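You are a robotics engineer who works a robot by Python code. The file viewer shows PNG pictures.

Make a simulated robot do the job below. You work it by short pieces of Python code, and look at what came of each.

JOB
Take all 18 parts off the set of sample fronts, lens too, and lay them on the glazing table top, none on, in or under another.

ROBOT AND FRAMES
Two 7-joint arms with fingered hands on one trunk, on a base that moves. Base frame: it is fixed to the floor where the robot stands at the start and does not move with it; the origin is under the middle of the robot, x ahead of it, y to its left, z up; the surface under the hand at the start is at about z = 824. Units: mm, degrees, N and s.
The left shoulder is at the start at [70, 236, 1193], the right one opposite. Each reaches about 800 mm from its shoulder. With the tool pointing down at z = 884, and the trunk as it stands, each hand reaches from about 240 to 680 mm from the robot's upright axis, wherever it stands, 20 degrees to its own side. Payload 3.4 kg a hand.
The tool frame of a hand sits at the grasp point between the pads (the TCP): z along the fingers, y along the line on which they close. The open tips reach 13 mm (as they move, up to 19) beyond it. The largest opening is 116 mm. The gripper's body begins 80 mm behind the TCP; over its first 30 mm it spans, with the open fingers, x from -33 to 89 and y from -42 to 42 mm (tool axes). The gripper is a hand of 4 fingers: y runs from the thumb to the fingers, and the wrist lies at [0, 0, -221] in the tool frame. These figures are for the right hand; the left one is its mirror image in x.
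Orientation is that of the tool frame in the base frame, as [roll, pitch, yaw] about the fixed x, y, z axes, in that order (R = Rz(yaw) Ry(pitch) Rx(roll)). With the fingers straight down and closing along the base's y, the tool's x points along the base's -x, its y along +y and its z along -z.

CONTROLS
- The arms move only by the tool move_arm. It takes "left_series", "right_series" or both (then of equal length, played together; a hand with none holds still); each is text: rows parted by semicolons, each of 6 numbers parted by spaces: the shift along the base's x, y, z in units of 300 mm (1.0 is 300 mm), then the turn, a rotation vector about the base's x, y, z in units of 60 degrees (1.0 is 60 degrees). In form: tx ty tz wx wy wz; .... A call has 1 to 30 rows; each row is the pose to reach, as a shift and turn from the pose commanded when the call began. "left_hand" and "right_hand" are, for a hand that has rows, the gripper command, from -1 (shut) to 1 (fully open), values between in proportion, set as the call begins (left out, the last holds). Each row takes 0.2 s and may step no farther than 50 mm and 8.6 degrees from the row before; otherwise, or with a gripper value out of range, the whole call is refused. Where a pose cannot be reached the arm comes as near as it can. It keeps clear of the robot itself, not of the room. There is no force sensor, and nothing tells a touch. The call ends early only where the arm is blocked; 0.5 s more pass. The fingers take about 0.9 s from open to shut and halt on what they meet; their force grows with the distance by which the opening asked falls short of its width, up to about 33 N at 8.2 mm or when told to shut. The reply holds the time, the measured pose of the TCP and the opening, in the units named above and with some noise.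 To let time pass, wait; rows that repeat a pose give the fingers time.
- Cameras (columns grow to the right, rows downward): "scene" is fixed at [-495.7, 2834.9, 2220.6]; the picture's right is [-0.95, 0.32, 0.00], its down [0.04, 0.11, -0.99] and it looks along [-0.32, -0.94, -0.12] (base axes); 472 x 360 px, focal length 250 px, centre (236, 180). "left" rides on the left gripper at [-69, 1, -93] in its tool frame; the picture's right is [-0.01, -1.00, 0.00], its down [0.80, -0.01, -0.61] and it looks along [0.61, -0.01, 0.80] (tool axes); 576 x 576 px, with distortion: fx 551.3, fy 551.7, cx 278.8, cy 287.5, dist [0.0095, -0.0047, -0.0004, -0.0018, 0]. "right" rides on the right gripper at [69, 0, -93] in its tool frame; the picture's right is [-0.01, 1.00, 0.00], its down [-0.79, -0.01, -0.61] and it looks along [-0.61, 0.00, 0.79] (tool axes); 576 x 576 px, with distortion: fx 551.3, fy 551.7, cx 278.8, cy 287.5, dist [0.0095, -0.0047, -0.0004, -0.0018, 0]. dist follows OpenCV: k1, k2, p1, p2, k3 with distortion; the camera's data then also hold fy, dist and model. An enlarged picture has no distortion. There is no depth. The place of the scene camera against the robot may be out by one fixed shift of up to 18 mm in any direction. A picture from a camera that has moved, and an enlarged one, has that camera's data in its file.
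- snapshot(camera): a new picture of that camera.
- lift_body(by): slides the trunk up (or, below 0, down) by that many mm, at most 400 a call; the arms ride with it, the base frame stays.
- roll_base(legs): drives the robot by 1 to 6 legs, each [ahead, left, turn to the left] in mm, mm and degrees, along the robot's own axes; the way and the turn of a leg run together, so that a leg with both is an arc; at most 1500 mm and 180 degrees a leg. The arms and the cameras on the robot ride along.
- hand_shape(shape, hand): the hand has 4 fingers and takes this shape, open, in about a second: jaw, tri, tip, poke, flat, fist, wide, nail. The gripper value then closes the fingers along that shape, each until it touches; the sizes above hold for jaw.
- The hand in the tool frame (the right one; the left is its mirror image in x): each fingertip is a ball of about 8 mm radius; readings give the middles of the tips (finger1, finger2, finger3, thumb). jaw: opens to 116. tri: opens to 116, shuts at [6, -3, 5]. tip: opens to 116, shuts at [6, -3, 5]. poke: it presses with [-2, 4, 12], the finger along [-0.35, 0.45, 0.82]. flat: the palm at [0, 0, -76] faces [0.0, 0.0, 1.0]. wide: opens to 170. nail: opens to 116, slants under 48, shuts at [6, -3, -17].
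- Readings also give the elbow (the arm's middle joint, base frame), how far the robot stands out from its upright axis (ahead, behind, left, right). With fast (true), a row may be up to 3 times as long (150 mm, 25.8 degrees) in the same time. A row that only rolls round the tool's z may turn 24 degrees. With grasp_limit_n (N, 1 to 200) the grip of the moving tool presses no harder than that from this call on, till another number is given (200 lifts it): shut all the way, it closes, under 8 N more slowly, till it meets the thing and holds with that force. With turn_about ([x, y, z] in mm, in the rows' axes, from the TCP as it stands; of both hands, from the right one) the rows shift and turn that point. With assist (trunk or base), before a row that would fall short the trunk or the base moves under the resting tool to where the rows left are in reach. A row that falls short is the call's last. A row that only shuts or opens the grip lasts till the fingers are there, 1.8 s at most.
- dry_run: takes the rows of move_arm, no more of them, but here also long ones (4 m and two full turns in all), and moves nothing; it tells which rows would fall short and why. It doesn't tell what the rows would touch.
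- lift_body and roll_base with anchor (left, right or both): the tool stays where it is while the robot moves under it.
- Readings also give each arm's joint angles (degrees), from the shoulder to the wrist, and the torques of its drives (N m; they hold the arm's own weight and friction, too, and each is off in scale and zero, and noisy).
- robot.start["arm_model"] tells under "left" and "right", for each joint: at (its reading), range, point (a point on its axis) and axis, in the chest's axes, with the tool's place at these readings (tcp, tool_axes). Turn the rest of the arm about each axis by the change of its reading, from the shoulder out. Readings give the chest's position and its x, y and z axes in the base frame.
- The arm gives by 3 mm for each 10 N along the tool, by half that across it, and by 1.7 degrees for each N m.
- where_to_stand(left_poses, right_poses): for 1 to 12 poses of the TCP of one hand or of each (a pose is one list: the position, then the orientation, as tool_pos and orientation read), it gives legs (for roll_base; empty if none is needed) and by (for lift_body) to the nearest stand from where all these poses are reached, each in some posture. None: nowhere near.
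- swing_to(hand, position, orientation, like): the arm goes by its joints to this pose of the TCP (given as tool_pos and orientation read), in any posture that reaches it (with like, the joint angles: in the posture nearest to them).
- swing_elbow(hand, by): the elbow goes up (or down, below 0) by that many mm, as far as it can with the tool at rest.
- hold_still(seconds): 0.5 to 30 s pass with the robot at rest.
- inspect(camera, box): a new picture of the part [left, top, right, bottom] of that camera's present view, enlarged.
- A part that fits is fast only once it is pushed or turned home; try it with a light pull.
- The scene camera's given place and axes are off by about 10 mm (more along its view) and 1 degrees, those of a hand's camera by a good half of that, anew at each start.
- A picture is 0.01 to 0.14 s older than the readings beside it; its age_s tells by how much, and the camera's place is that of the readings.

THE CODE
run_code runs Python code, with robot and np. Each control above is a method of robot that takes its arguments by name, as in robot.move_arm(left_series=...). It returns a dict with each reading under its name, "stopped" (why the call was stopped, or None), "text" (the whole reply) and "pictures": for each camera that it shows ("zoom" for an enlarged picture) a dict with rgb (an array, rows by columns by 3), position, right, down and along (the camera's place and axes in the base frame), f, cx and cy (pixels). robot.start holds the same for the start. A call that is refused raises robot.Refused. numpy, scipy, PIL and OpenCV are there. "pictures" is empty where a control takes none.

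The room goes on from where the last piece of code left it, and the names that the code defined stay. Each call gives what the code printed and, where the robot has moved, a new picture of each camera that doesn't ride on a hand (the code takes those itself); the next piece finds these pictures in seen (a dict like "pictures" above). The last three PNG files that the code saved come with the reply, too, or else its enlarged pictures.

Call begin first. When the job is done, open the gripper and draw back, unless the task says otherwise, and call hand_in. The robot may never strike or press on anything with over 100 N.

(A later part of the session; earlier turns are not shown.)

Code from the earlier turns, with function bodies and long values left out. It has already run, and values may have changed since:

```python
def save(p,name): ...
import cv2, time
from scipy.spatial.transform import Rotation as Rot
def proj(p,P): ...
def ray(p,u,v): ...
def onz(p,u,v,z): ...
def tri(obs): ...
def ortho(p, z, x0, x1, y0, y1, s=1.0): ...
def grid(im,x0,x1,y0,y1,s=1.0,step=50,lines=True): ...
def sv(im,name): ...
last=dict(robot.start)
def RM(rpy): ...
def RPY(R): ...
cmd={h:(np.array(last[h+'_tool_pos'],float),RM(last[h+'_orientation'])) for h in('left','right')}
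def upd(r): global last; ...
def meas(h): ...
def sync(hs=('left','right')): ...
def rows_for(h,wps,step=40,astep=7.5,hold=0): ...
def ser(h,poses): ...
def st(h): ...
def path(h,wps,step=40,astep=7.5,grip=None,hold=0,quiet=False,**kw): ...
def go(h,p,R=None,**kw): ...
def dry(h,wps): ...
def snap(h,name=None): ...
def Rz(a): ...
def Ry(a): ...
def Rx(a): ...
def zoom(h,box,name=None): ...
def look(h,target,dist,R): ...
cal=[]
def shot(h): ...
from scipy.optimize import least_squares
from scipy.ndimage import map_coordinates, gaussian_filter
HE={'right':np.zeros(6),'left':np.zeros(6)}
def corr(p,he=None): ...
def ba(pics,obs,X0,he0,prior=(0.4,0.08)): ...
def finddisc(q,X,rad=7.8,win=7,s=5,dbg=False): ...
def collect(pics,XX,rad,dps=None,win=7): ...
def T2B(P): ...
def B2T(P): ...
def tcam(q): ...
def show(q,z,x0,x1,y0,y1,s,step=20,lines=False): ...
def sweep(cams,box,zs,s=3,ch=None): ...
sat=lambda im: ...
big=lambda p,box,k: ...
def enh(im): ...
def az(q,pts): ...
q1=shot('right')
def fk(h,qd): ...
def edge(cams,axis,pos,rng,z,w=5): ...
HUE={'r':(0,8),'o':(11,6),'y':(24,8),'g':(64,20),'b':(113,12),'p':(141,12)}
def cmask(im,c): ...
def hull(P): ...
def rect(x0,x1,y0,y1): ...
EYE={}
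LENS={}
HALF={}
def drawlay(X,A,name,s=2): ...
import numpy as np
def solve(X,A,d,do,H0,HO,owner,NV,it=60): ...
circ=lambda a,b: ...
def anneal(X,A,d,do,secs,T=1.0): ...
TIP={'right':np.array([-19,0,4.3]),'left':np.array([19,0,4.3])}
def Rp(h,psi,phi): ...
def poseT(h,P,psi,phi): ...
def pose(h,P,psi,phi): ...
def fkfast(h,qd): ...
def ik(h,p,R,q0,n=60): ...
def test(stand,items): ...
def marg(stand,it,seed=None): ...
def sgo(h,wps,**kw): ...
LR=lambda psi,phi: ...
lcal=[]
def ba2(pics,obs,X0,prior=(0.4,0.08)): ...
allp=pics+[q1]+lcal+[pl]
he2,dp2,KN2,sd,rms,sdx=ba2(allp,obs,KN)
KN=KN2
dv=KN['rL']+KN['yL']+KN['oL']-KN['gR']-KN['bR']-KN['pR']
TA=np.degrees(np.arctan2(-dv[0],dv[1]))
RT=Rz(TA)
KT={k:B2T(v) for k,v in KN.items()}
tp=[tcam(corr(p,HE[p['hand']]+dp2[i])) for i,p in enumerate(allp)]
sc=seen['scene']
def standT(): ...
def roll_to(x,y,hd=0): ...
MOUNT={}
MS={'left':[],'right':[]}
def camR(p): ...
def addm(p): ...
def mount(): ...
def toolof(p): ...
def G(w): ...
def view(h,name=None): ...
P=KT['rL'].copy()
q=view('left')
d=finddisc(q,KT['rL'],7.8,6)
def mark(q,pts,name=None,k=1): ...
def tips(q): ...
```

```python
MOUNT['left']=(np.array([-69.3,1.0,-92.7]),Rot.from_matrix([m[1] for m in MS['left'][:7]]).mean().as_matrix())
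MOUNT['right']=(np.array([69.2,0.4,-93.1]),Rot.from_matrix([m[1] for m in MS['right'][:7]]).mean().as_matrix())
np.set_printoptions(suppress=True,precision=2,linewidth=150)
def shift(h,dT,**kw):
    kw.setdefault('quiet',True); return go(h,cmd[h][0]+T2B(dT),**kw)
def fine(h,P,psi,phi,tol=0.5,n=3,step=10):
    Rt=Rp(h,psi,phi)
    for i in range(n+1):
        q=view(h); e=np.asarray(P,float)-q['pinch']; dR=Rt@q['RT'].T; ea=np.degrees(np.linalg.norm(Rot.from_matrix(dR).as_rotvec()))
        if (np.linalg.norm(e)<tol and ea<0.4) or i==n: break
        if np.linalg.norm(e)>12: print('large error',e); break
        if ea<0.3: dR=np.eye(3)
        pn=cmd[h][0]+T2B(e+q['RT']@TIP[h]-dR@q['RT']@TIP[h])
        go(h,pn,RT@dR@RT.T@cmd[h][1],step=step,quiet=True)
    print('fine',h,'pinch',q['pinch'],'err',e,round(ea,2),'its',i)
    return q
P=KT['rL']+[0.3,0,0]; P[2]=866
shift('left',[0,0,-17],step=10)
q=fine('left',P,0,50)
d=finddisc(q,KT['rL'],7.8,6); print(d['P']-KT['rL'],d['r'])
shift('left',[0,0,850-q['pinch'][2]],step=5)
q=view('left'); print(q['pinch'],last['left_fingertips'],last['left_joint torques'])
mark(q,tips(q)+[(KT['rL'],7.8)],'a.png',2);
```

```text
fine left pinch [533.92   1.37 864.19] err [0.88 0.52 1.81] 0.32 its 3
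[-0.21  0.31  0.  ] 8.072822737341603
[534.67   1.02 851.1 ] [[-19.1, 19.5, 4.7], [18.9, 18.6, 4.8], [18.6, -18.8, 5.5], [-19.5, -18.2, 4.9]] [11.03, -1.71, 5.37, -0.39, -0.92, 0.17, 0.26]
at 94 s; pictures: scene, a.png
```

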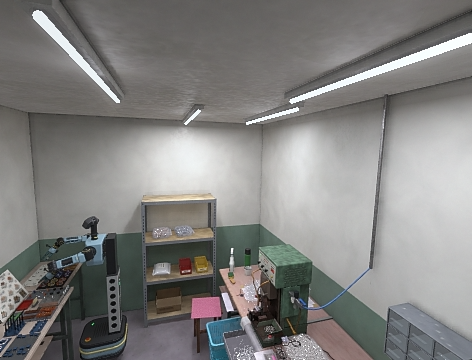

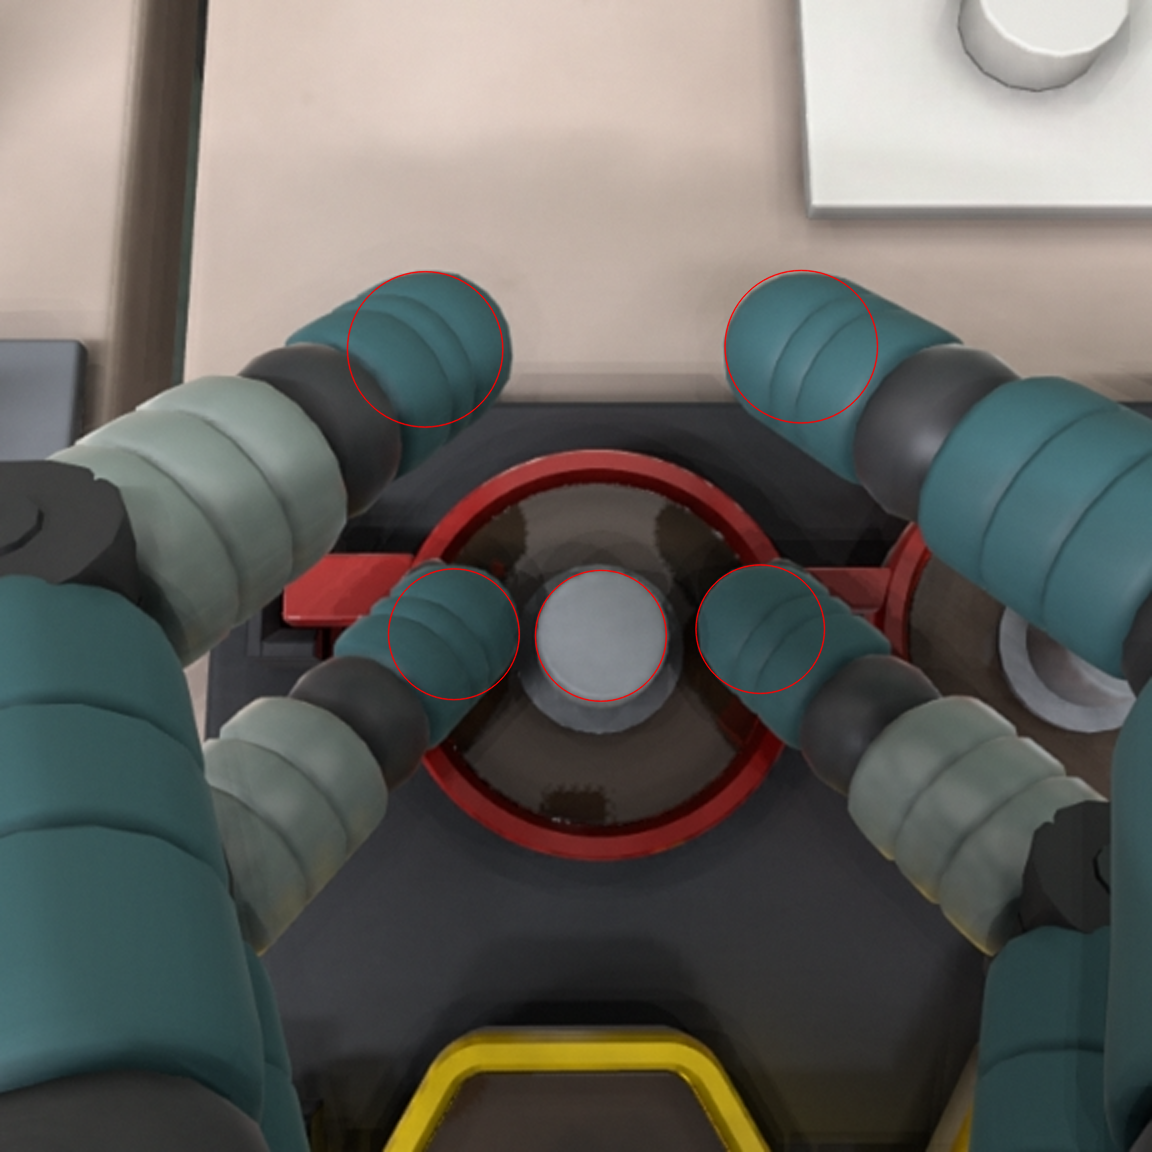

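```python
shift('left',[0,0.7,-0.8],step=5)
go('left',cmd['left'][0],grip=G(8),grasp_limit_n=14,hold=2); print(last['left_fingertips'])
qa=view('left'); print(qa['pinch'],last['left_joint torques'])
shift('left',[0,0,4],step=2)
qb=view('left'); print(qb['pinch'],last['left_joint torques'],last['left_grip_width'])
sv(np.hstack([qa['rgb'],qb['rgb']]),'a.png')
```

```text
left [543.1, -23.8, 868.8] [179.8, 50.0, 177.5] w 7.4 q [79.1, 10.5, -112.5, 94.3, -156.8, 72.7, 15.9] t 96.5
[[-19.0, 10.2, 4.1], [18.7, 14.9, 5.0], [19.4, -13.4, 6.0], [-19.0, -11.0, 5.0]]
[533.75   0.53 850.3 ] [9.69, -0.04, 4.39, -0.72, -0.23, -0.03, 0.24]
[534.45   2.91 853.72] [11.87, -0.59, 5.85, 0.16, -0.92, 0.14, 0.27] 8.3
at 99 s; pictures: scene, a.png
```

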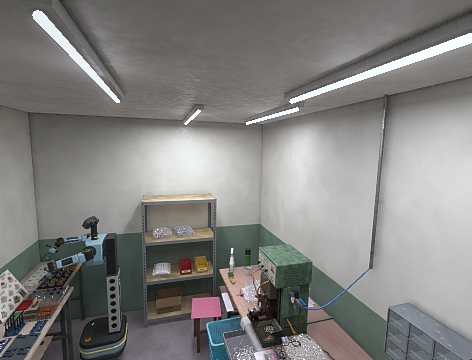

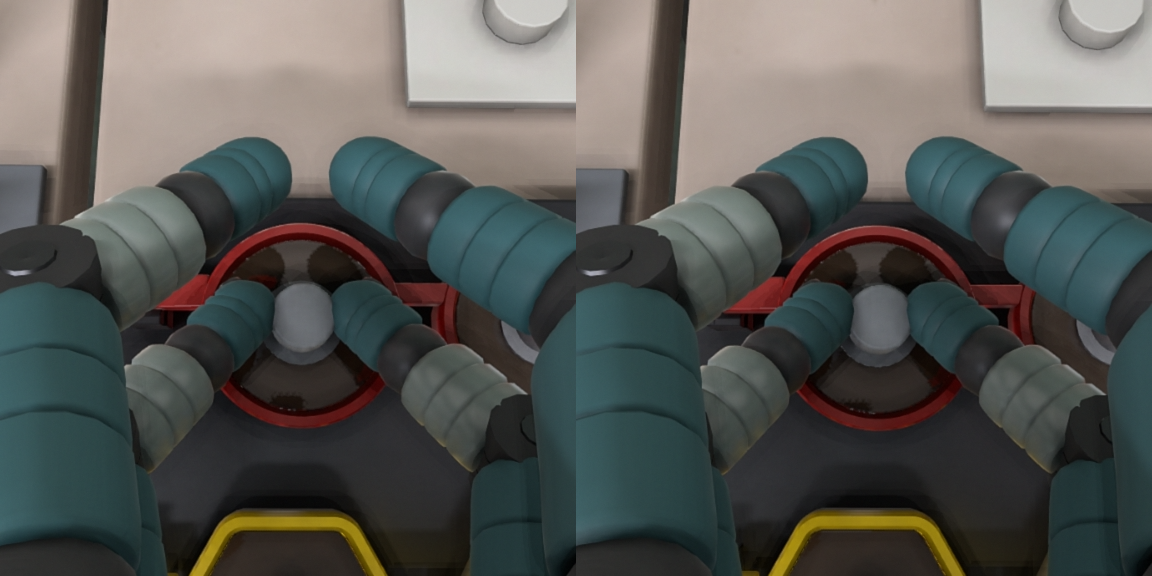

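```python
shift('left',[0,0,4],step=2)
qc=view('left'); print(qc['pinch'],last['left_joint torques'],last['left_fingertips'])
sv(np.hstack([qa['rgb'],qb['rgb'],qc['rgb']]),'a.png')
r=robot.inspect(camera='scene',box=[25,240,85,290]); save(r['pictures']['zoom'],'z1.png')
```

```text
[535.29   3.48 858.29] [11.34, -1.18, 6.52, -0.26, -0.91, 0.16, 0.26] [[-19.3, 11.5, 3.8], [19.0, 14.2, 5.0], [19.4, -14.0, 4.6], [-18.8, -11.4, 4.7]]
at 100 s; pictures: scene, a.png, z1.png
```

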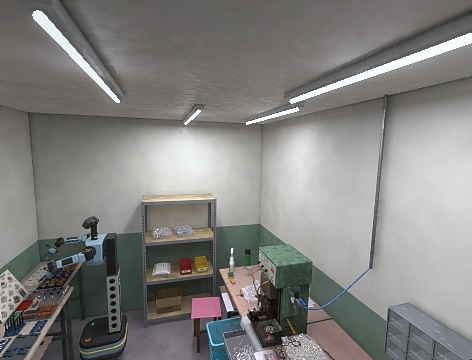

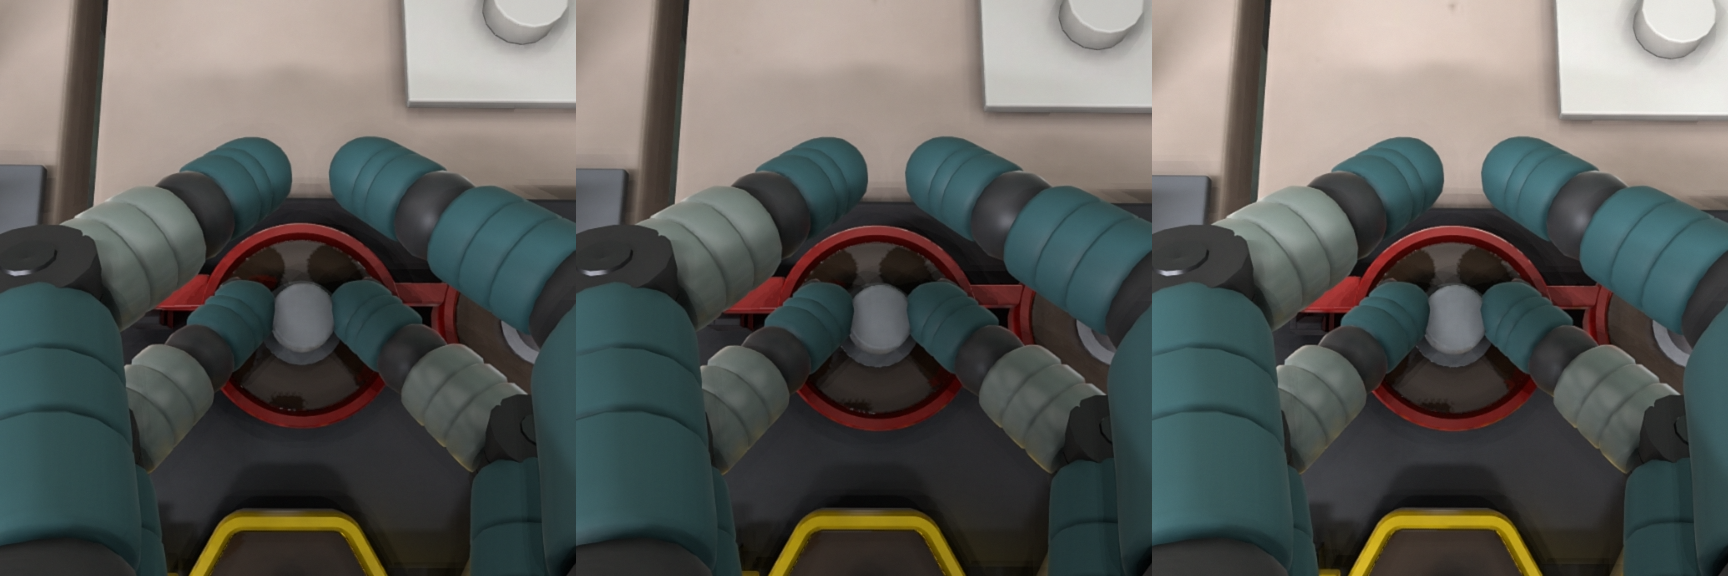

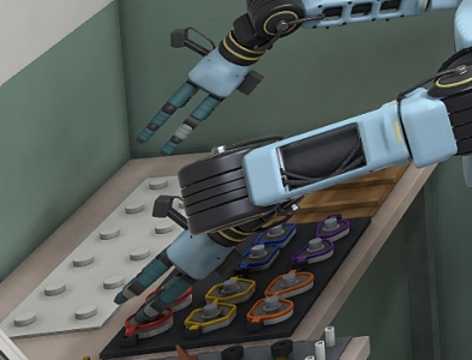

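```python
shift('left',[0,0,-8],step=2)
qd_=view('left'); print(qd_['pinch'],last['left_joint torques'])
r=upd(robot.hand_shape(shape='poke',hand='right')); print(r['right_fingertips'],r['right_grip_width'])
qe=view('right')
go('right',cmd['right'][0],grip=-1,hold=3); print(last['right_fingertips'],last['right_grip_width'])
qf=view('right')
sv(np.hstack([qd_['rgb'],qe['rgb'],qf['rgb']]),'a.png')
r=robot.inspect(camera='scene',box=[25,235,85,285]); save(r['pictures']['zoom'],'z1.png')
```

```text
[534.07   2.76 852.38] [10.19, -0.66, 4.63, -0.46, -0.36, 0.2, 0.22]
[[18.7, 13.2, -17.4], [-19.4, 12.3, -19.0], [-19.1, -11.6, -18.0], [3.3, 4.3, 5.7]] 0.2
right [599.2, -359.7, 993.7] [-179.6, -40.0, -3.1] w 0.2 q [49.7, 66.9, -47.6, 103.6, -126.0, 64.1, -53.3] t 105.6
[[18.7, 12.0, -20.8], [-19.2, 12.8, -20.6], [-18.6, -11.8, -21.4], [1.3, 0.8, 5.7]] 0.2
at 106 s; pictures: scene, a.png, z1.png
```

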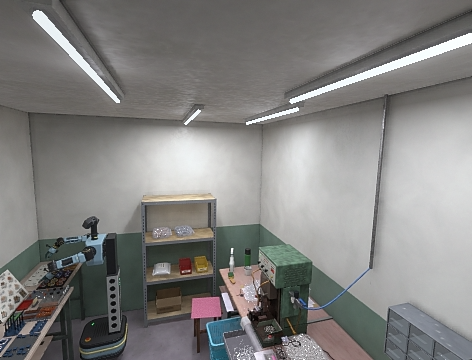

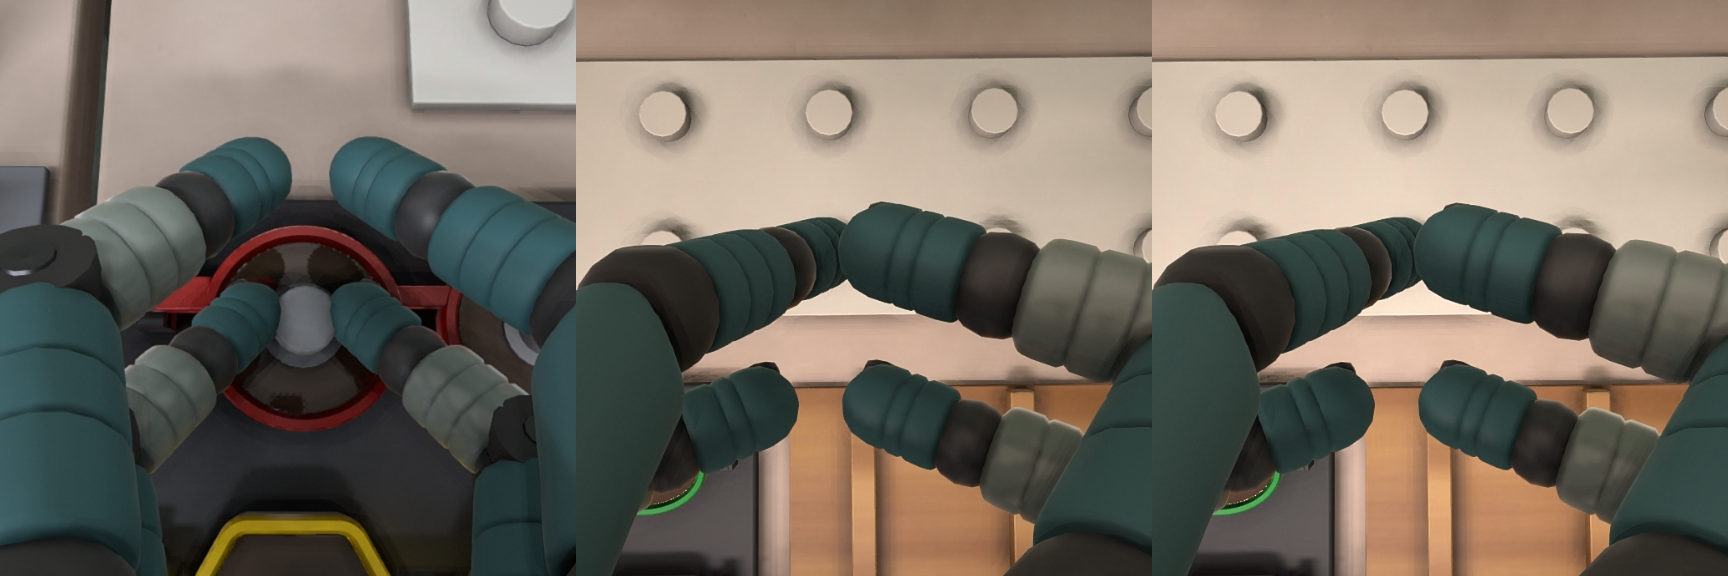

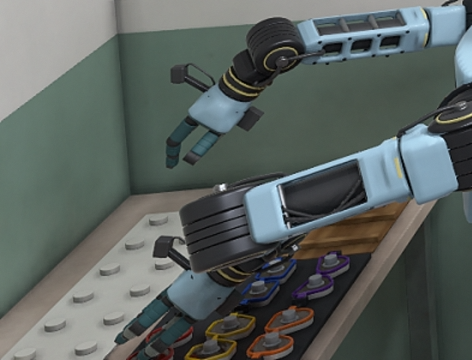

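```python
shift('left',[0,0,-1],step=2)
go('left',cmd['left'][0],grip=G(22),hold=1,quiet=True)
shift('left',[0,0,35],step=8)
r=upd(robot.hand_shape(shape='jaw',hand='right'))
for i in range(6):
    q=view('left'); d=finddisc(q,KT['rL'],7.8,6); d2=finddisc(q,KT['yL'],7.8,6)
    print(q['pinch'],B2T(q['raw']['tool'][0]),d['P']-KT['rL'],round(d['r'],2),None if d2 is None else d2['P']-KT['yL'],np.round(d['uv'],2))
save(q,'a.png')
print(dry('left',[pose('left',KT['rL']+[0,0,35],-45,25),pose('left',KT['rL']+[0,0,25],-90,0),pose('left',KT['rL'],-90,0),pose('left',KT['rL'],-90,-15)]))
```

```text
[536.26   2.65 884.5 ] [543.45   3.37 900.9 ] [-2.77  2.99  0.  ] 7.87 None [290.31 348.71]
[536.15   2.65 884.5 ] [543.45   3.37 900.9 ] [-2.84  2.94  0.  ] 7.84 None [290.47 348.57]
[536.15   2.65 884.5 ] [543.45   3.37 900.9 ] [-2.89  2.97  0.  ] 7.89 None [290.36 348.75]
[536.26   2.65 884.5 ] [543.45   3.37 900.9 ] [-2.82  2.96  0.  ] 7.89 None [290.44 348.89]
[536.26   2.65 884.5 ] [543.45   3.37 900.9 ] [-2.78  3.01  0.  ] 7.88 None [290.27 348.77]
[536.26   2.65 884.5 ] [543.45   3.37 900.9 ] [-2.8   2.96  0.  ] 7.88 None [290.38 348.82]
every row is in reach
left fingertips at the last pose, as now bent (base frame): [[549.0, -61.0, 844.0], [551.0, -24.0, 853.0], [513.0, -22.0, 853.0], [511.0, -59.0, 843.0]]
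at 114 s; pictures: scene, a.png
```

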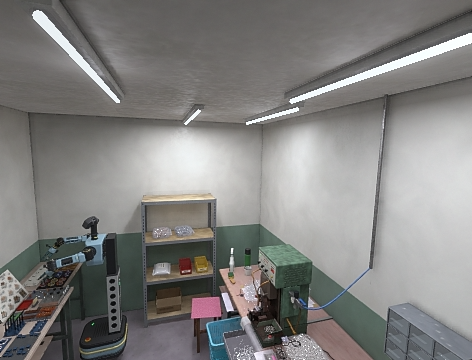

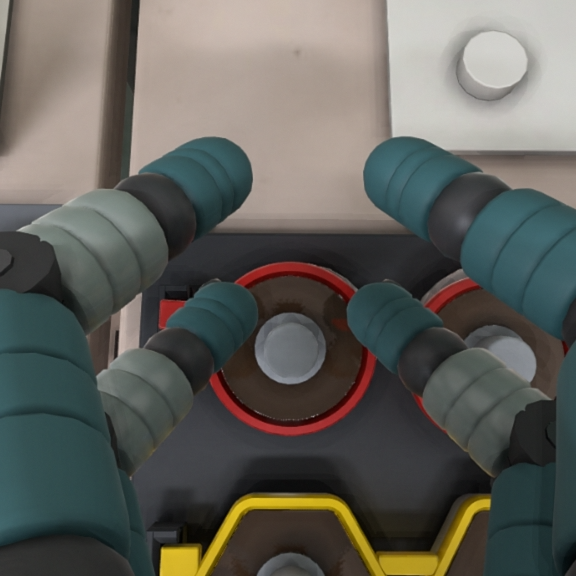

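```python
sgo('left',[pose('left',[540,-25,950],-20,45)],grip=G(90))
qa=view('left'); za=zoom('left',[130,180,480,440],'z1.png')
sgo('left',[pose('left',[520,-10,930],-80,55)])
qb=view('left'); zb_=zoom('left',[100,130,450,480],'z2.png')
def knob2(cams,X0,rad=7.8):
    X=np.array(X0,float)
    for it in range(2):
        o=[]
        for c in cams:
            d=finddisc(c,X,rad,7 if it==0 else 4)
            if d is not None and d['sd']<6 and d['n']>=20: o.append((c,*d['uv']))
        if len(o)<2: return None
        X,e=tri(o)
    return X,e
for k in('rL','rR','yL','yR'): print(k,knob2([qa,qb],KT[k]),KT[k])
```

```text
left [546.6, -55.3, 965.5] [179.9, 45.1, 156.9] w 91.6 q [92.5, 18.3, -105.6, 102.3, -137.3, 58.9, -10.0] t 114.8
left [519.0, -42.5, 947.9] [-179.7, 55.0, 97.5] w 91.6 q [113.4, 14.5, -147.3, 89.6, -135.7, -28.1, -33.2] t 117.7
rL None [534.49   1.89 853.98]
rR None [534.51 -61.08 853.9 ]
yL (array([460.2 ,   3.94, 851.74]), [array([-0.5, -1. ]), array([1.2, 0. ])]) [460.57   4.94 853.91]
yR (array([460.25, -65.71, 851.97]), [array([-0.7, -1.1]), array([ 1.2, -0.1])]) [460.56 -64.07 853.88]
at 118 s; pictures: scene, z1.png, z2.png
```

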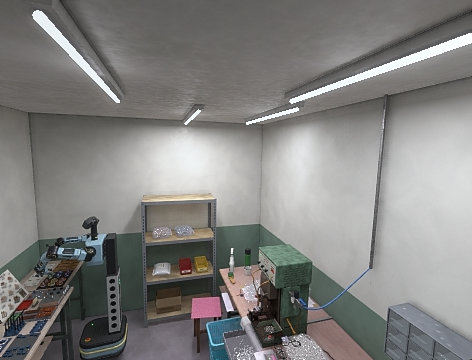

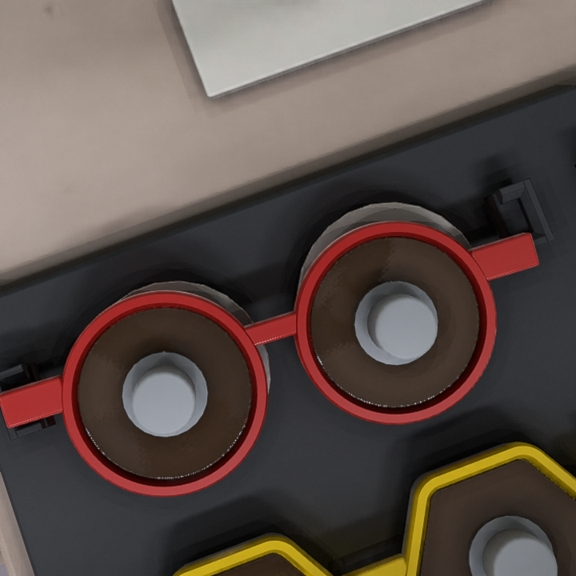

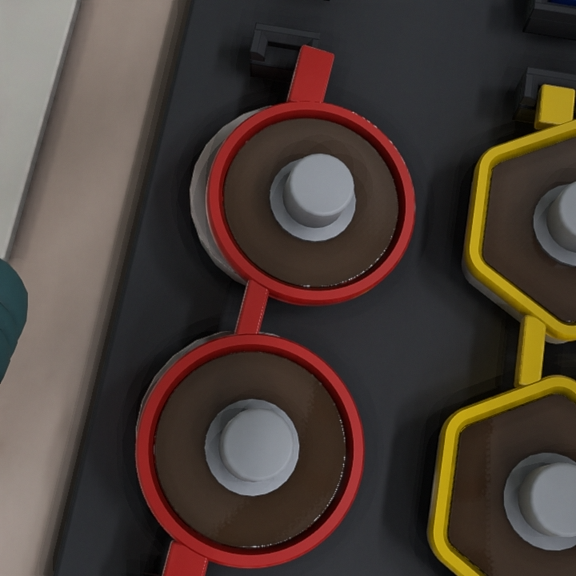

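```python
PG={}
for i,x in enumerate((638,711)):
    for j in range(6):
        X=np.array([x,-69-j*85.2,833.5]); 
        for it in range(2):
            o=[];rs=[]
            for n,c in enumerate(tp):
                d=finddisc(c,X,12,7 if it==0 else 3,s=4)
                if d is not None and d['sd']<4 and d['mu']>150 and d['n']>=30: o.append((c,*d['uv'])); rs.append(d['r'])
            if len(o)>=2 and it==0:
                X2=np.mean([onz(c,u,v,X[2]) for c,u,v in o],0); X=X2
        if len(o)>=2:
            Xt,e=tri(o); print(i,j,len(o),Xt,np.round(np.abs(e).max(),1),'at z',np.median([onz(c,u,v,833.5) for c,u,v in o],0),round(np.mean(rs),2))
def edge3(axis,pos,rngs,z0,w=4,pol=0):
    rows=[]
    for c in tp[:8]+tp[10:]:
        for rg in rngs:
            v=edge([c],axis,pos,rg,z0,w)[0]
            if v is None or abs(v-pos)>w-0.6: continue
            sl=(v-c['position'][axis])/(z0-c['position'][2]); rows.append((v,sl,np.mean(rg)))
    rows=np.array(rows); s=least_squares(lambda x:np.r_[x[0]-rows[:,1]*x[1]-rows[:,0],x[1]/20],[pos,0],loss='cauchy',f_scale=0.3)
    return 'pos %.2f z %.2f n %d med|res| %.2f slopes %.2f..%.2f'%(s.x[0],z0+s.x[1],len(rows),np.median(np.abs(s.fun)),rows[:,1].min(),rows[:,1].max())
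print('white front',edge3(0,607.5,[(-70,-40),(-140,-100),(-220,-180)],824.7))
print('white back',edge3(0,742.5,[(-70,-40),(-140,-100),(-220,-180)],824.7))
print('white left',edge3(1,-34,[(612,640),(660,690)],824.7))
print('black back',edge3(0,574,[(30,50),(-130,-105),(-280,-265)],827.7))
print('black front',edge3(0,348,[(30,50),(-130,-105),(-280,-265)],827.7))
print('black left',edge3(1,58,[(490,510),(415,435)],827.7))
print('black right',edge3(1,-286,[(490,510),(415,435)],827.7))
print('table left',edge3(1,63,[(590,620),(640,680)],822))
print('table front',edge3(0,328,[(-50,-20),(-200,-170)],822))
```

```text
0 0 9 [639.32 -71.11 833.8 ] 0.4 at z [639.54 -71.07 833.5 ] 11.75
0 1 8 [ 639.41 -156.02  833.6 ] 0.4 at z [ 639.49 -156.    833.5 ] 11.72
0 2 4 [ 639.36 -241.    833.65] 0.2 at z [ 639.42 -241.02  833.5 ] 11.73
0 3 3 [ 638.49 -325.94  834.71] 0.2 at z [ 639.39 -325.84  833.5 ] 11.72
0 4 4 [ 639.29 -411.25  833.18] 1.7 at z [ 639.22 -411.02  833.5 ] 11.75
0 5 3 [ 640.21 -496.5   831.41] 1.3 at z [ 638.96 -495.76  833.5 ] 11.7
1 0 3 [711.47 -71.14 833.69] 0.3 at z [711.8  -71.05 833.5 ] 11.72
1 1 5 [ 711.28 -155.99  833.67] 0.5 at z [ 711.4  -155.96  833.5 ] 11.69
1 2 3 [ 711.25 -240.95  833.68] 0.3 at z [ 711.38 -240.87  833.5 ] 11.67
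1 3 3 [ 710.12 -325.96  834.77] 0.2 at z [ 711.39 -325.82  833.5 ] 11.68
1 4 3 [ 710.36 -410.7   834.59] 0.3 at z [ 711.44 -410.69  833.5 ] 11.7
1 5 4 [ 711.44 -496.34  832.99] 1.5 at z [ 711.05 -496.09  833.5 ] 11.7
white front pos 607.61 z 824.69 n 34 med|res| 0.09 slopes -1.12..-0.03
white back pos 742.04 z 825.72 n 12 med|res| 0.20 slopes -1.33..-1.03
white left pos -33.78 z 824.61 n 17 med|res| 0.06 slopes -1.01..0.17
black back pos 573.38 z 828.97 n 33 med|res| 0.08 slopes -1.02..0.08
black front pos 347.83 z 828.48 n 21 med|res| 0.09 slopes -0.27..0.78
black left pos 56.04 z 829.22 n 21 med|res| 0.40 slopes -1.32..0.09
black right pos -287.81 z 828.38 n 13 med|res| 0.24 slopes -0.18..1.06
table left pos 65.71 z 819.10 n 12 med|res| 0.14 slopes -1.31..-0.35
table front pos 326.51 z 819.26 n 13 med|res| 0.14 slopes -0.20..0.82
at 118 s; pictures: none, as the robot has not moved
```

```python
ZT=820.5
PEGS=[np.array([x,-71.05-85*j,833.7]) for x in(639.35,711.35) for j in range(6)]
def seg(a,b,z,nout,kind,n=None):
    a=np.array(a,float); b=np.array(b,float); n=n or int(np.linalg.norm(b-a)/4)
    t=(np.arange(n)+0.5)/n; P=np.c_[a+(b-a)*t[:,None],np.full(n,z)]; return P,np.tile(np.r_[nout,0.],(n,1)),[kind]*n
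def cir(C,r,kind,n=24):
    a=np.arange(n)*2*np.pi/n; N=np.c_[np.cos(a),np.sin(a),0*a]; return C+r*N,N,[kind]*n
WB=dict(x0=607.6,x1=743.1,y0=-533.3,y1=-33.8,z=824.7)
def model(knobs=()):
    w=WB; L=[cir(p,11.75,'peg') for p in PEGS]
    L+=[seg((w['x0'],w['y0']+2),(w['x0'],w['y1']-2),w['z'],(-1,0),'white'),seg((w['x1'],w['y0']+2),(w['x1'],w['y1']-2),w['z'],(1,0),'white'),
        seg((w['x0']+2,w['y1']),(w['x1']-2,w['y1']),w['z'],(0,1),'white'),seg((w['x0']+2,w['y0']),(w['x1']-2,w['y0']),w['z'],(0,-1),'white'),
        seg((573.5,-285),(573.5,53),828.7,(1,0),'black'),seg((347.9,-285),(347.9,53),828.7,(-1,0),'black'),seg((351,-287.8),(570,-287.8),828.7,(0,-1),'black'),seg((351,56.6),(570,56.6),828.7,(0,1),'black')]
    L+=[cir(K,7.85,'knob') for K in knobs]
    return np.vstack([l[0] for l in L]),np.vstack([l[1] for l in L]),np.concatenate([l[2] for l in L])
def moved(q,x,piv):
    q=dict(q); R=Rot.from_rotvec(np.radians(x[3:])).as_matrix()
    for k in('position','tT','pinch'):
        if k in q: q[k]=piv+R@(q[k]-piv)+x[:3]
    for k in('right','down','along','RT'):
        if k in q: q[k]=R@q[k]
    return q
def refine(q,knobs=(),prior=(0.9,0.15),dbg=None):
    P,N,kind=model(knobs); img=gaussian_filter(np.asarray(q['rgb']).astype(np.float32),(0.7,0.7,0)); H,W=img.shape[:2]
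    uv=proj(q,P); ok=np.all(np.isfinite(uv),1); ok[ok]=(uv[ok].min(1)>8)&(uv[ok,0]<W-8)&(uv[ok,1]<H-8)
    ok&=~((kind=='black')&(((q['position']-P)*N).sum(1)>0))
    P,N,kind=P[ok],N[ok],kind[ok]; x=np.zeros(6); piv=q['tT'] if 'tT' in q else q['position']
    if len(P)<8: q=dict(q); q['fit']=(0,0,x,np.full(6,9.)); return q
    for w in(3.5,1.5,0.8):
        c=moved(q,x,piv); ts=np.linspace(-w-1.5,w+1.5,int((2*w+3)*8)+1)
        U=proj(c,P[:,None]+N[:,None]*ts[None,:,None]); col=np.stack([map_coordinates(img[...,k],[U[...,1],U[...,0]],order=1,mode='nearest') for k in range(3)],-1)
        g=-np.gradient(col.mean(2),ts,axis=1)*np.where(kind=='black',-1,1)[:,None]; g[:,np.abs(ts)>w]=0
        k=g.argmax(1); r_=np.arange(len(P)); gm=g[r_,k]; wv=np.clip(g-0.6*gm[:,None],0,None)*(np.abs(ts[None]-ts[k][:,None])<0.8); t=(wv*ts).sum(1)/(wv.sum(1)+1e-9)
        ci=col[r_,np.clip(k-10,0,None)]; co=col[r_,np.clip(k+10,0,len(ts)-1)]
        good=(gm>6)&(np.abs(ts[k])<w-0.15)
        good&=np.where(kind=='black',(ci.max(1)<95)&(co[:,0]>co[:,1]+4)&(co[:,0]>90),np.where(kind=='knob',(ci.min(1)>75)&(np.ptp(ci,axis=1)<25)&(co[:,1]<co[:,0]+12),(ci.min(1)>135)&(co[:,0]>=co[:,1]-2)&(co[:,0]>90)))
        if good.sum()<8: q=dict(q); q['fit']=(0,0,np.zeros(6),np.full(6,9.)); return q
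        E=proj(c,P+N*t[:,None])[good]; Pg=P[good]; Tn=np.cross(N[good],[0,0,1]); tv=proj(c,Pg+Tn)-proj(c,Pg); nv=np.c_[-tv[:,1],tv[:,0]]/np.linalg.norm(tv,axis=1)[:,None]
        def f(x):
            r=((proj(moved(q,x,piv),Pg)-E)*nv).sum(1)/0.6; r=np.sign(r)*np.sqrt(np.log1p(r*r))
            return np.r_[r*0.5,x[:3]/prior[0],x[3:]/prior[1]]
        r0=((proj(c,Pg)-E)*nv).sum(1)
        if w>3:
            s=least_squares(lambda x:np.r_[((proj(moved(q,x,piv),Pg)-E)*nv).sum(1)/1.5,x[:3]/prior[0],x[3:]/prior[1]],x,loss='soft_l1'); x=s.x
        s=least_squares(f,x); x=s.x
    c=moved(q,x,piv); r=((proj(c,Pg)-E)*nv).sum(1); c['fit']=(int(good.sum()),float(np.median(np.abs(r))),x,np.sqrt(np.diag(np.linalg.inv(s.jac.T@s.jac))))
    if dbg:
        im=np.asarray(q['rgb']).astype(np.uint8).copy()
        for e,rr in zip(E,r): cv2.circle(im,(int(e[0]),int(e[1])),2,(0,255,0) if abs(rr)<1 else (255,0,0),-1)
        c['dbg']=im
    return c
seated=lambda ex='': [KT[k] for k in KT if k[0] not in ex]
out=[]
for c in(qa,qb,q,qd_):
    c2=refine(c,seated('r'),dbg=True); print(c2['fit']); out.append(c2)
sv(np.hstack([c['dbg'] for c in out[:3]]),'a.png')
for k,g0 in(('rL',[-2,2,2]),('rR',[-8,2,2]),('yL',0),('yR',0)): print(k,knob2(out[:3],KT[k]+g0),KT[k])
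print('speck',tri([(out[2],297,52),(refine(tcam(corr(lcal[5])),seated()),196,58),(tp[7],*proj(tp[7],np.array([647.,1.0,824.])))]))
```

```text
(183, 0.211279652996273, array([ 0.24,  1.05,  0.  ,  0.15,  0.06, -0.04]), array([0.32, 0.26, 0.17, 0.1 , 0.12, 0.03]))
(183, 0.168189828197892, array([-0.5 ,  0.63,  0.39,  0.13,  0.08, -0.06]), array([0.22, 0.2 , 0.19, 0.09, 0.08, 0.04]))
(61, 0.12201170179460735, array([-1.44,  0.25, -0.57,  0.04,  0.08, -0.06]), array([0.25, 0.32, 0.51, 0.14, 0.14, 0.1 ]))
(33, 0.16347207924419124, array([ 0.28, -0.03, -0.9 ,  0.05,  0.05, -0.03]), array([0.34, 0.32, 0.61, 0.14, 0.14, 0.12]))
rL None [534.49   1.89 853.98]
rR (array([525.81, -57.71, 856.81]), [array([-0., -0.]), array([ 0., -0.])]) [534.51 -61.08 853.9 ]
yL (array([460.58,   5.08, 854.12]), [array([0. , 0.1]), array([-0.1, -0. ])]) [460.57   4.94 853.91]
yR (array([460.53, -63.96, 854.05]), [array([-0., -0.]), array([ 0., -0.])]) [460.56 -64.07 853.88]
speck (array([651.89,   1.91, 818.96]), [array([-0.8, -0.3]), array([0.2, 1.3]), array([-0.2,  0.6])])
at 118 s; pictures: a.png
```

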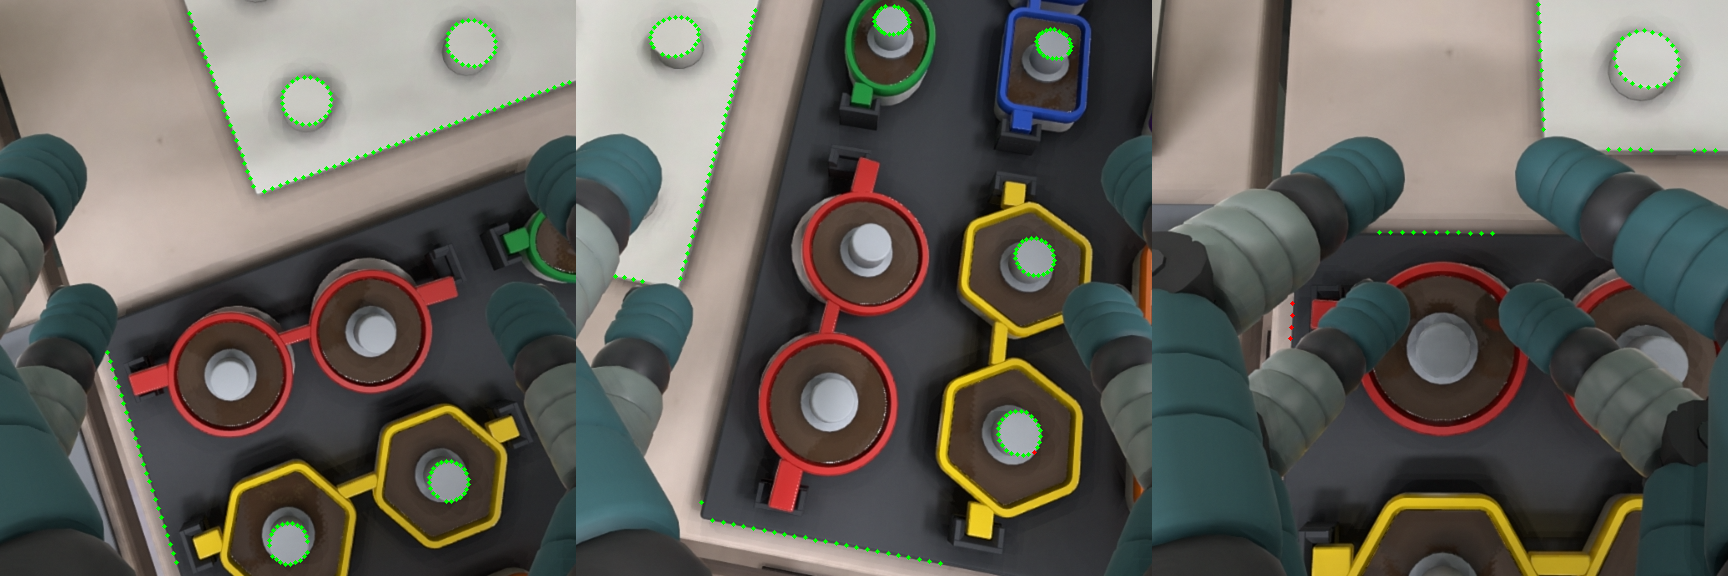

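```python
def resamp(P,ds=2.5):
    P=np.vstack([P,P[:1]]); s=np.r_[0,np.cumsum(np.linalg.norm(np.diff(P,axis=0),axis=1))]; t=np.arange(0,s[-1],ds)
    f=lambda t: np.c_[np.interp(t%s[-1],s,P[:,0]),np.interp(t%s[-1],s,P[:,1])]
    Q=f(t); T=f(t+1.5)-f(t-1.5); N=np.c_[T[:,1],-T[:,0]]/np.linalg.norm(T,axis=1)[:,None]
    if ((Q-Q.mean(0))*N).sum()<0: N=-N
    return Q,N
def fmodel(c):
    Q,N=resamp(EYE[c]); k=~((Q[:,0]>1.5)&(Q[:,0]<15)&(np.abs(N[:,1])>0.5)); Q,N=Q[k],N[k]
    Qi,Ni=resamp(LENS[c+'R']+[0,-HALF[c]]); Qi=Qi+Ni*0.2
    Q=np.vstack([Q,Qi,[[6,-72.4],[8,-72.4],[10,-72.4]]]); N=np.vstack([N,-Ni,[[0,-1]]*3])
    Q=np.vstack([Q,Q*[1,-1]]); N=np.vstack([N,N*[1,-1]])
    return np.c_[Q,0*Q[:,0]],np.c_[N,0*Q[:,0]]
def colness(col,c):
    r,g,b=col[...,0],col[...,1],col[...,2]
    return {'r':r-np.maximum(g,b)*1.3,'o':r-b*1.7,'y':np.minimum(r,g)-b*1.3,'g':g-np.maximum(r,b),'b':b-np.maximum(r,g),'p':np.minimum(r*1.3,b)-g}[c]
def PR(x): return Rz(x[5])@Ry(x[4])@Rx(x[3])
def fitpart(cams,Q,N,x0,sig,feat,thr,ws=(4,1.5,0.8),sil=True):
    x=np.array(x0,float); x0=x.copy(); sig=np.array(sig,float)
    imgs=[gaussian_filter(feat(np.asarray(c['rgb']).astype(np.float32)),0.7) for c in cams]
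    for w in ws:
        D_=[]
        for c,img in zip(cams,imgs):
            R=PR(x); P=Q@R.T+x[:3]; Nw=N@R.T; uv=proj(c,P); ok=np.all(np.isfinite(uv),1); ok[ok]=(uv[ok].min(1)>6)&(uv[ok].max(1)<570)
            if sil: ok&=((c['position']-P)*Nw).sum(1)<0.04*np.linalg.norm(c['position']-P,axis=1)
            if ok.sum()<3: continue
            ts=np.linspace(-w-1,w+1,int((2*w+2)*8)+1); U=proj(c,P[ok][:,None]+Nw[ok][:,None]*ts[None,:,None])
            v=map_coordinates(img,[U[...,1],U[...,0]],order=1,mode='nearest'); g=-np.gradient(v,ts,axis=1); g[:,np.abs(ts)>w]=0
            k=g.argmax(1); gm=g.max(1); wv=np.clip(g-0.6*gm[:,None],0,None)*(np.abs(ts[None]-ts[k][:,None])<0.8); t=(wv*ts).sum(1)/(wv.sum(1)+1e-9)
            good=(gm>thr)&(np.abs(ts[k])<w-0.15); Pg=P[ok][good]; Ng=Nw[ok][good]
            if good.sum()<2: continue
            E=proj(c,Pg+Ng*t[good][:,None]); tv=proj(c,Pg+np.cross(Ng,R[:,2]))-proj(c,Pg); nv=np.c_[-tv[:,1],tv[:,0]]/np.linalg.norm(tv,axis=1)[:,None]
            D_.append((c,Q[ok][good],E,nv*np.linalg.norm(c['position']-x[:3])/c['f']))
        if not D_: return x,0,9
        res=lambda x: np.concatenate([((proj(c,Qg@PR(x).T+x[:3])-E)*nv).sum(1) for c,Qg,E,nv in D_])
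        def f(x):
            r=res(x)/(0.3 if w<3 else 1.0); return np.r_[np.sign(r)*np.sqrt(np.log1p(r*r))*0.6,(x-x0)/sig]
        x=least_squares(f,x).x
    r=res(x); return x,len(r),round(float(np.median(np.abs(r))),2)
def fitfront(cams,c,x0,sig=(8,8,3,3,3,8),**kw): return fitpart(cams,*fmodel(c),x0,sig,lambda im:colness(im,c),14,**kw)
def overlay(q,items,name=None,k=2):
    im=cv2.resize(np.asarray(q['rgb']).astype(np.uint8),None,fx=k,fy=k,interpolation=cv2.INTER_CUBIC)
    for Q,x in items:
        for uv in (proj(q,Q@PR(x).T+x[:3])+0.5)*k-0.5:
            if np.all(np.isfinite(uv)): cv2.circle(im,(int(uv[0]*16),int(uv[1]*16)),20,(0,255,255),-1,cv2.LINE_AA,4)
    if name: sv(im,name)
    return im
FH={c:np.r_[(KT[c+'L']+KT[c+'R'])[:2]/2,842.2,0,0,0] for c in HUE}
tps=[refine(c,seated()) for c in tp[:5]+tp[11:17]]
for c in HUE: print(c,fitfront(tps,c,FH[c]),FH[c])
xr=fitfront(out[:2],'r',[528,-26,845,0,0,-4]); print(xr); xr=xr[0]
overlay(out[0],[(fmodel('r')[0],xr)],'a.png');
print(xr[:3]+PR(xr)@[0,31.5,11.7],xr[:3]+PR(xr)@[0,-31.5,11.7])
```

```text
r (array([534.59, -29.56, 843.15,   0.26,   0.07,   0.04]), 1233, 0.13) [534.5 -29.6 842.2   0.    0.    0. ]
o (array([385.99, -29.58, 842.87,   0.79,  -4.73,  -0.14]), 743, 0.24) [386.6  -29.59 842.2    0.     0.     0.  ]
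y (array([460.47, -29.01, 842.99,  -0.38,  -0.7 ,  -0.  ]), 1144, 0.18) [460.57 -29.56 842.2    0.     0.     0.  ]
g (array([ 534.69, -201.5 ,  843.  ,   -0.21,    2.17,   -0.07]), 937, 0.14) [ 534.5  -201.53  842.2     0.      0.      0.  ]
b (array([ 460.13, -201.67,  842.13,    0.18,   -5.54,   -0.13]), 932, 0.22) [ 460.54 -201.53  842.2     0.      0.      0.  ]
p (array([ 386.45, -201.64,  842.61,    0.25,   -2.43,   -0.02]), 813, 0.17) [ 386.6  -201.53  842.2     0.      0.      0.  ]
(array([529.06, -26.08, 847.04,   0.44, -11.06,  -3.3 ]), 268, 0.12)
[528.59   5.41 858.76] [525.05 -57.49 858.28]
at 118 s; pictures: a.png
```

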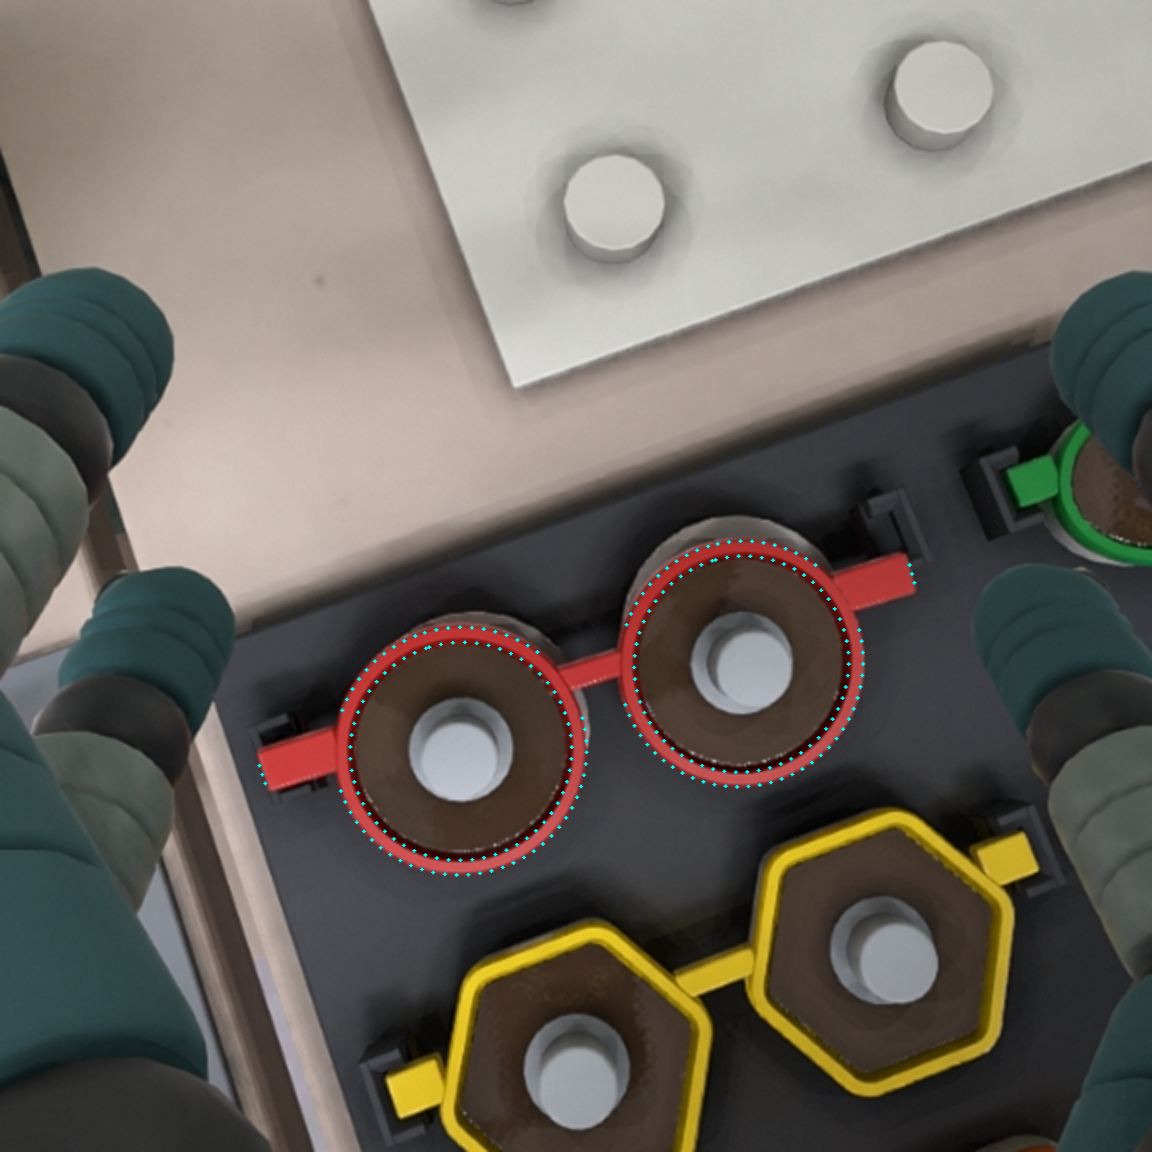

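```python
def rview(h,knobs=(),name=None): return refine(view(h,name),knobs)
def servo(h,P,psi,phi,knobs=(),tol=0.6,n=3,step=10,say=True):
    Rt=Rp(h,psi,phi)
    for i in range(n+1):
        q=rview(h,knobs); e=np.asarray(P,float)-q['pinch']; dR=Rt@q['RT'].T; ea=np.degrees(np.linalg.norm(Rot.from_matrix(dR).as_rotvec()))
        if (np.linalg.norm(e)<tol and ea<0.7) or i==n: break
        if np.linalg.norm(e)>12: print('large error',e); break
        if ea<0.5: dR=np.eye(3)
        go(h,cmd[h][0]+T2B(e+q['RT']@TIP[h]-dR@q['RT']@TIP[h]),RT@dR@RT.T@cmd[h][1],step=step,quiet=True)
    if say: print('servo',h,'pinch',q['pinch'],'err',e,round(ea,2),'its',i,'fit',q['fit'][0],round(q['fit'][1],2),q['fit'][2][:3])
    return q
def rigid(h,piv,dR,dT=(0,0,0),n=None,**kw):
    # turn the tool by dR (table axes) about the point piv given in tool axes, then shift
    p0,R0=cmd[h]; c=p0+R0@piv; rv=Rot.from_matrix(RT@dR@RT.T).as_rotvec(); n=n or max(1,int(np.ceil(np.degrees(np.linalg.norm(rv))/4)))
    w=[]
    for i in range(1,n+1):
        R=Rot.from_rotvec(rv*i/n).as_matrix()@R0; w.append((c+T2B(dT)*i/n-R@piv,R))
    kw.setdefault('quiet',True); return path(h,w,**kw)
P=np.array([530.2,5.4,853.0])
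sgo('left',[pose('left',P+[0,0,40],-12,48)],grip=G(23))
sgo('left',[pose('left',P+[0,0,14],-12,48)],step=10)
q=servo('left',P+[0,0,14],-12,48,seated('r'))
x=fitfront([q],'r',xr,sig=(2,2,0.3,0.3,1,1)); print(x)
mark(q,tips(q)+[(np.array([529.3,5.4,857.3]),7.8)],'a.png',2);
```

```text
left [537.0, -21.3, 910.8] [179.7, 48.1, 165.1] w 21.8 q [77.3, 22.1, -101.6, 105.1, -155.6, 68.0, -3.2] t 120.8
left [535.5, -23.0, 883.4] [179.6, 48.1, 164.9] w 21.8 q [74.5, 21.1, -103.3, 102.3, -159.3, 66.0, -1.7] t 122.0
servo left pinch [529.95   5.52 866.74] err [ 0.25 -0.12  0.26] 0.34 its 3 fit 41 0.14 [-0.21  0.44  1.35]
(array([528.72, -25.84, 847.03,   0.41, -11.18,  -3.48]), 64, 0.08)
at 125 s; pictures: scene, a.png
```

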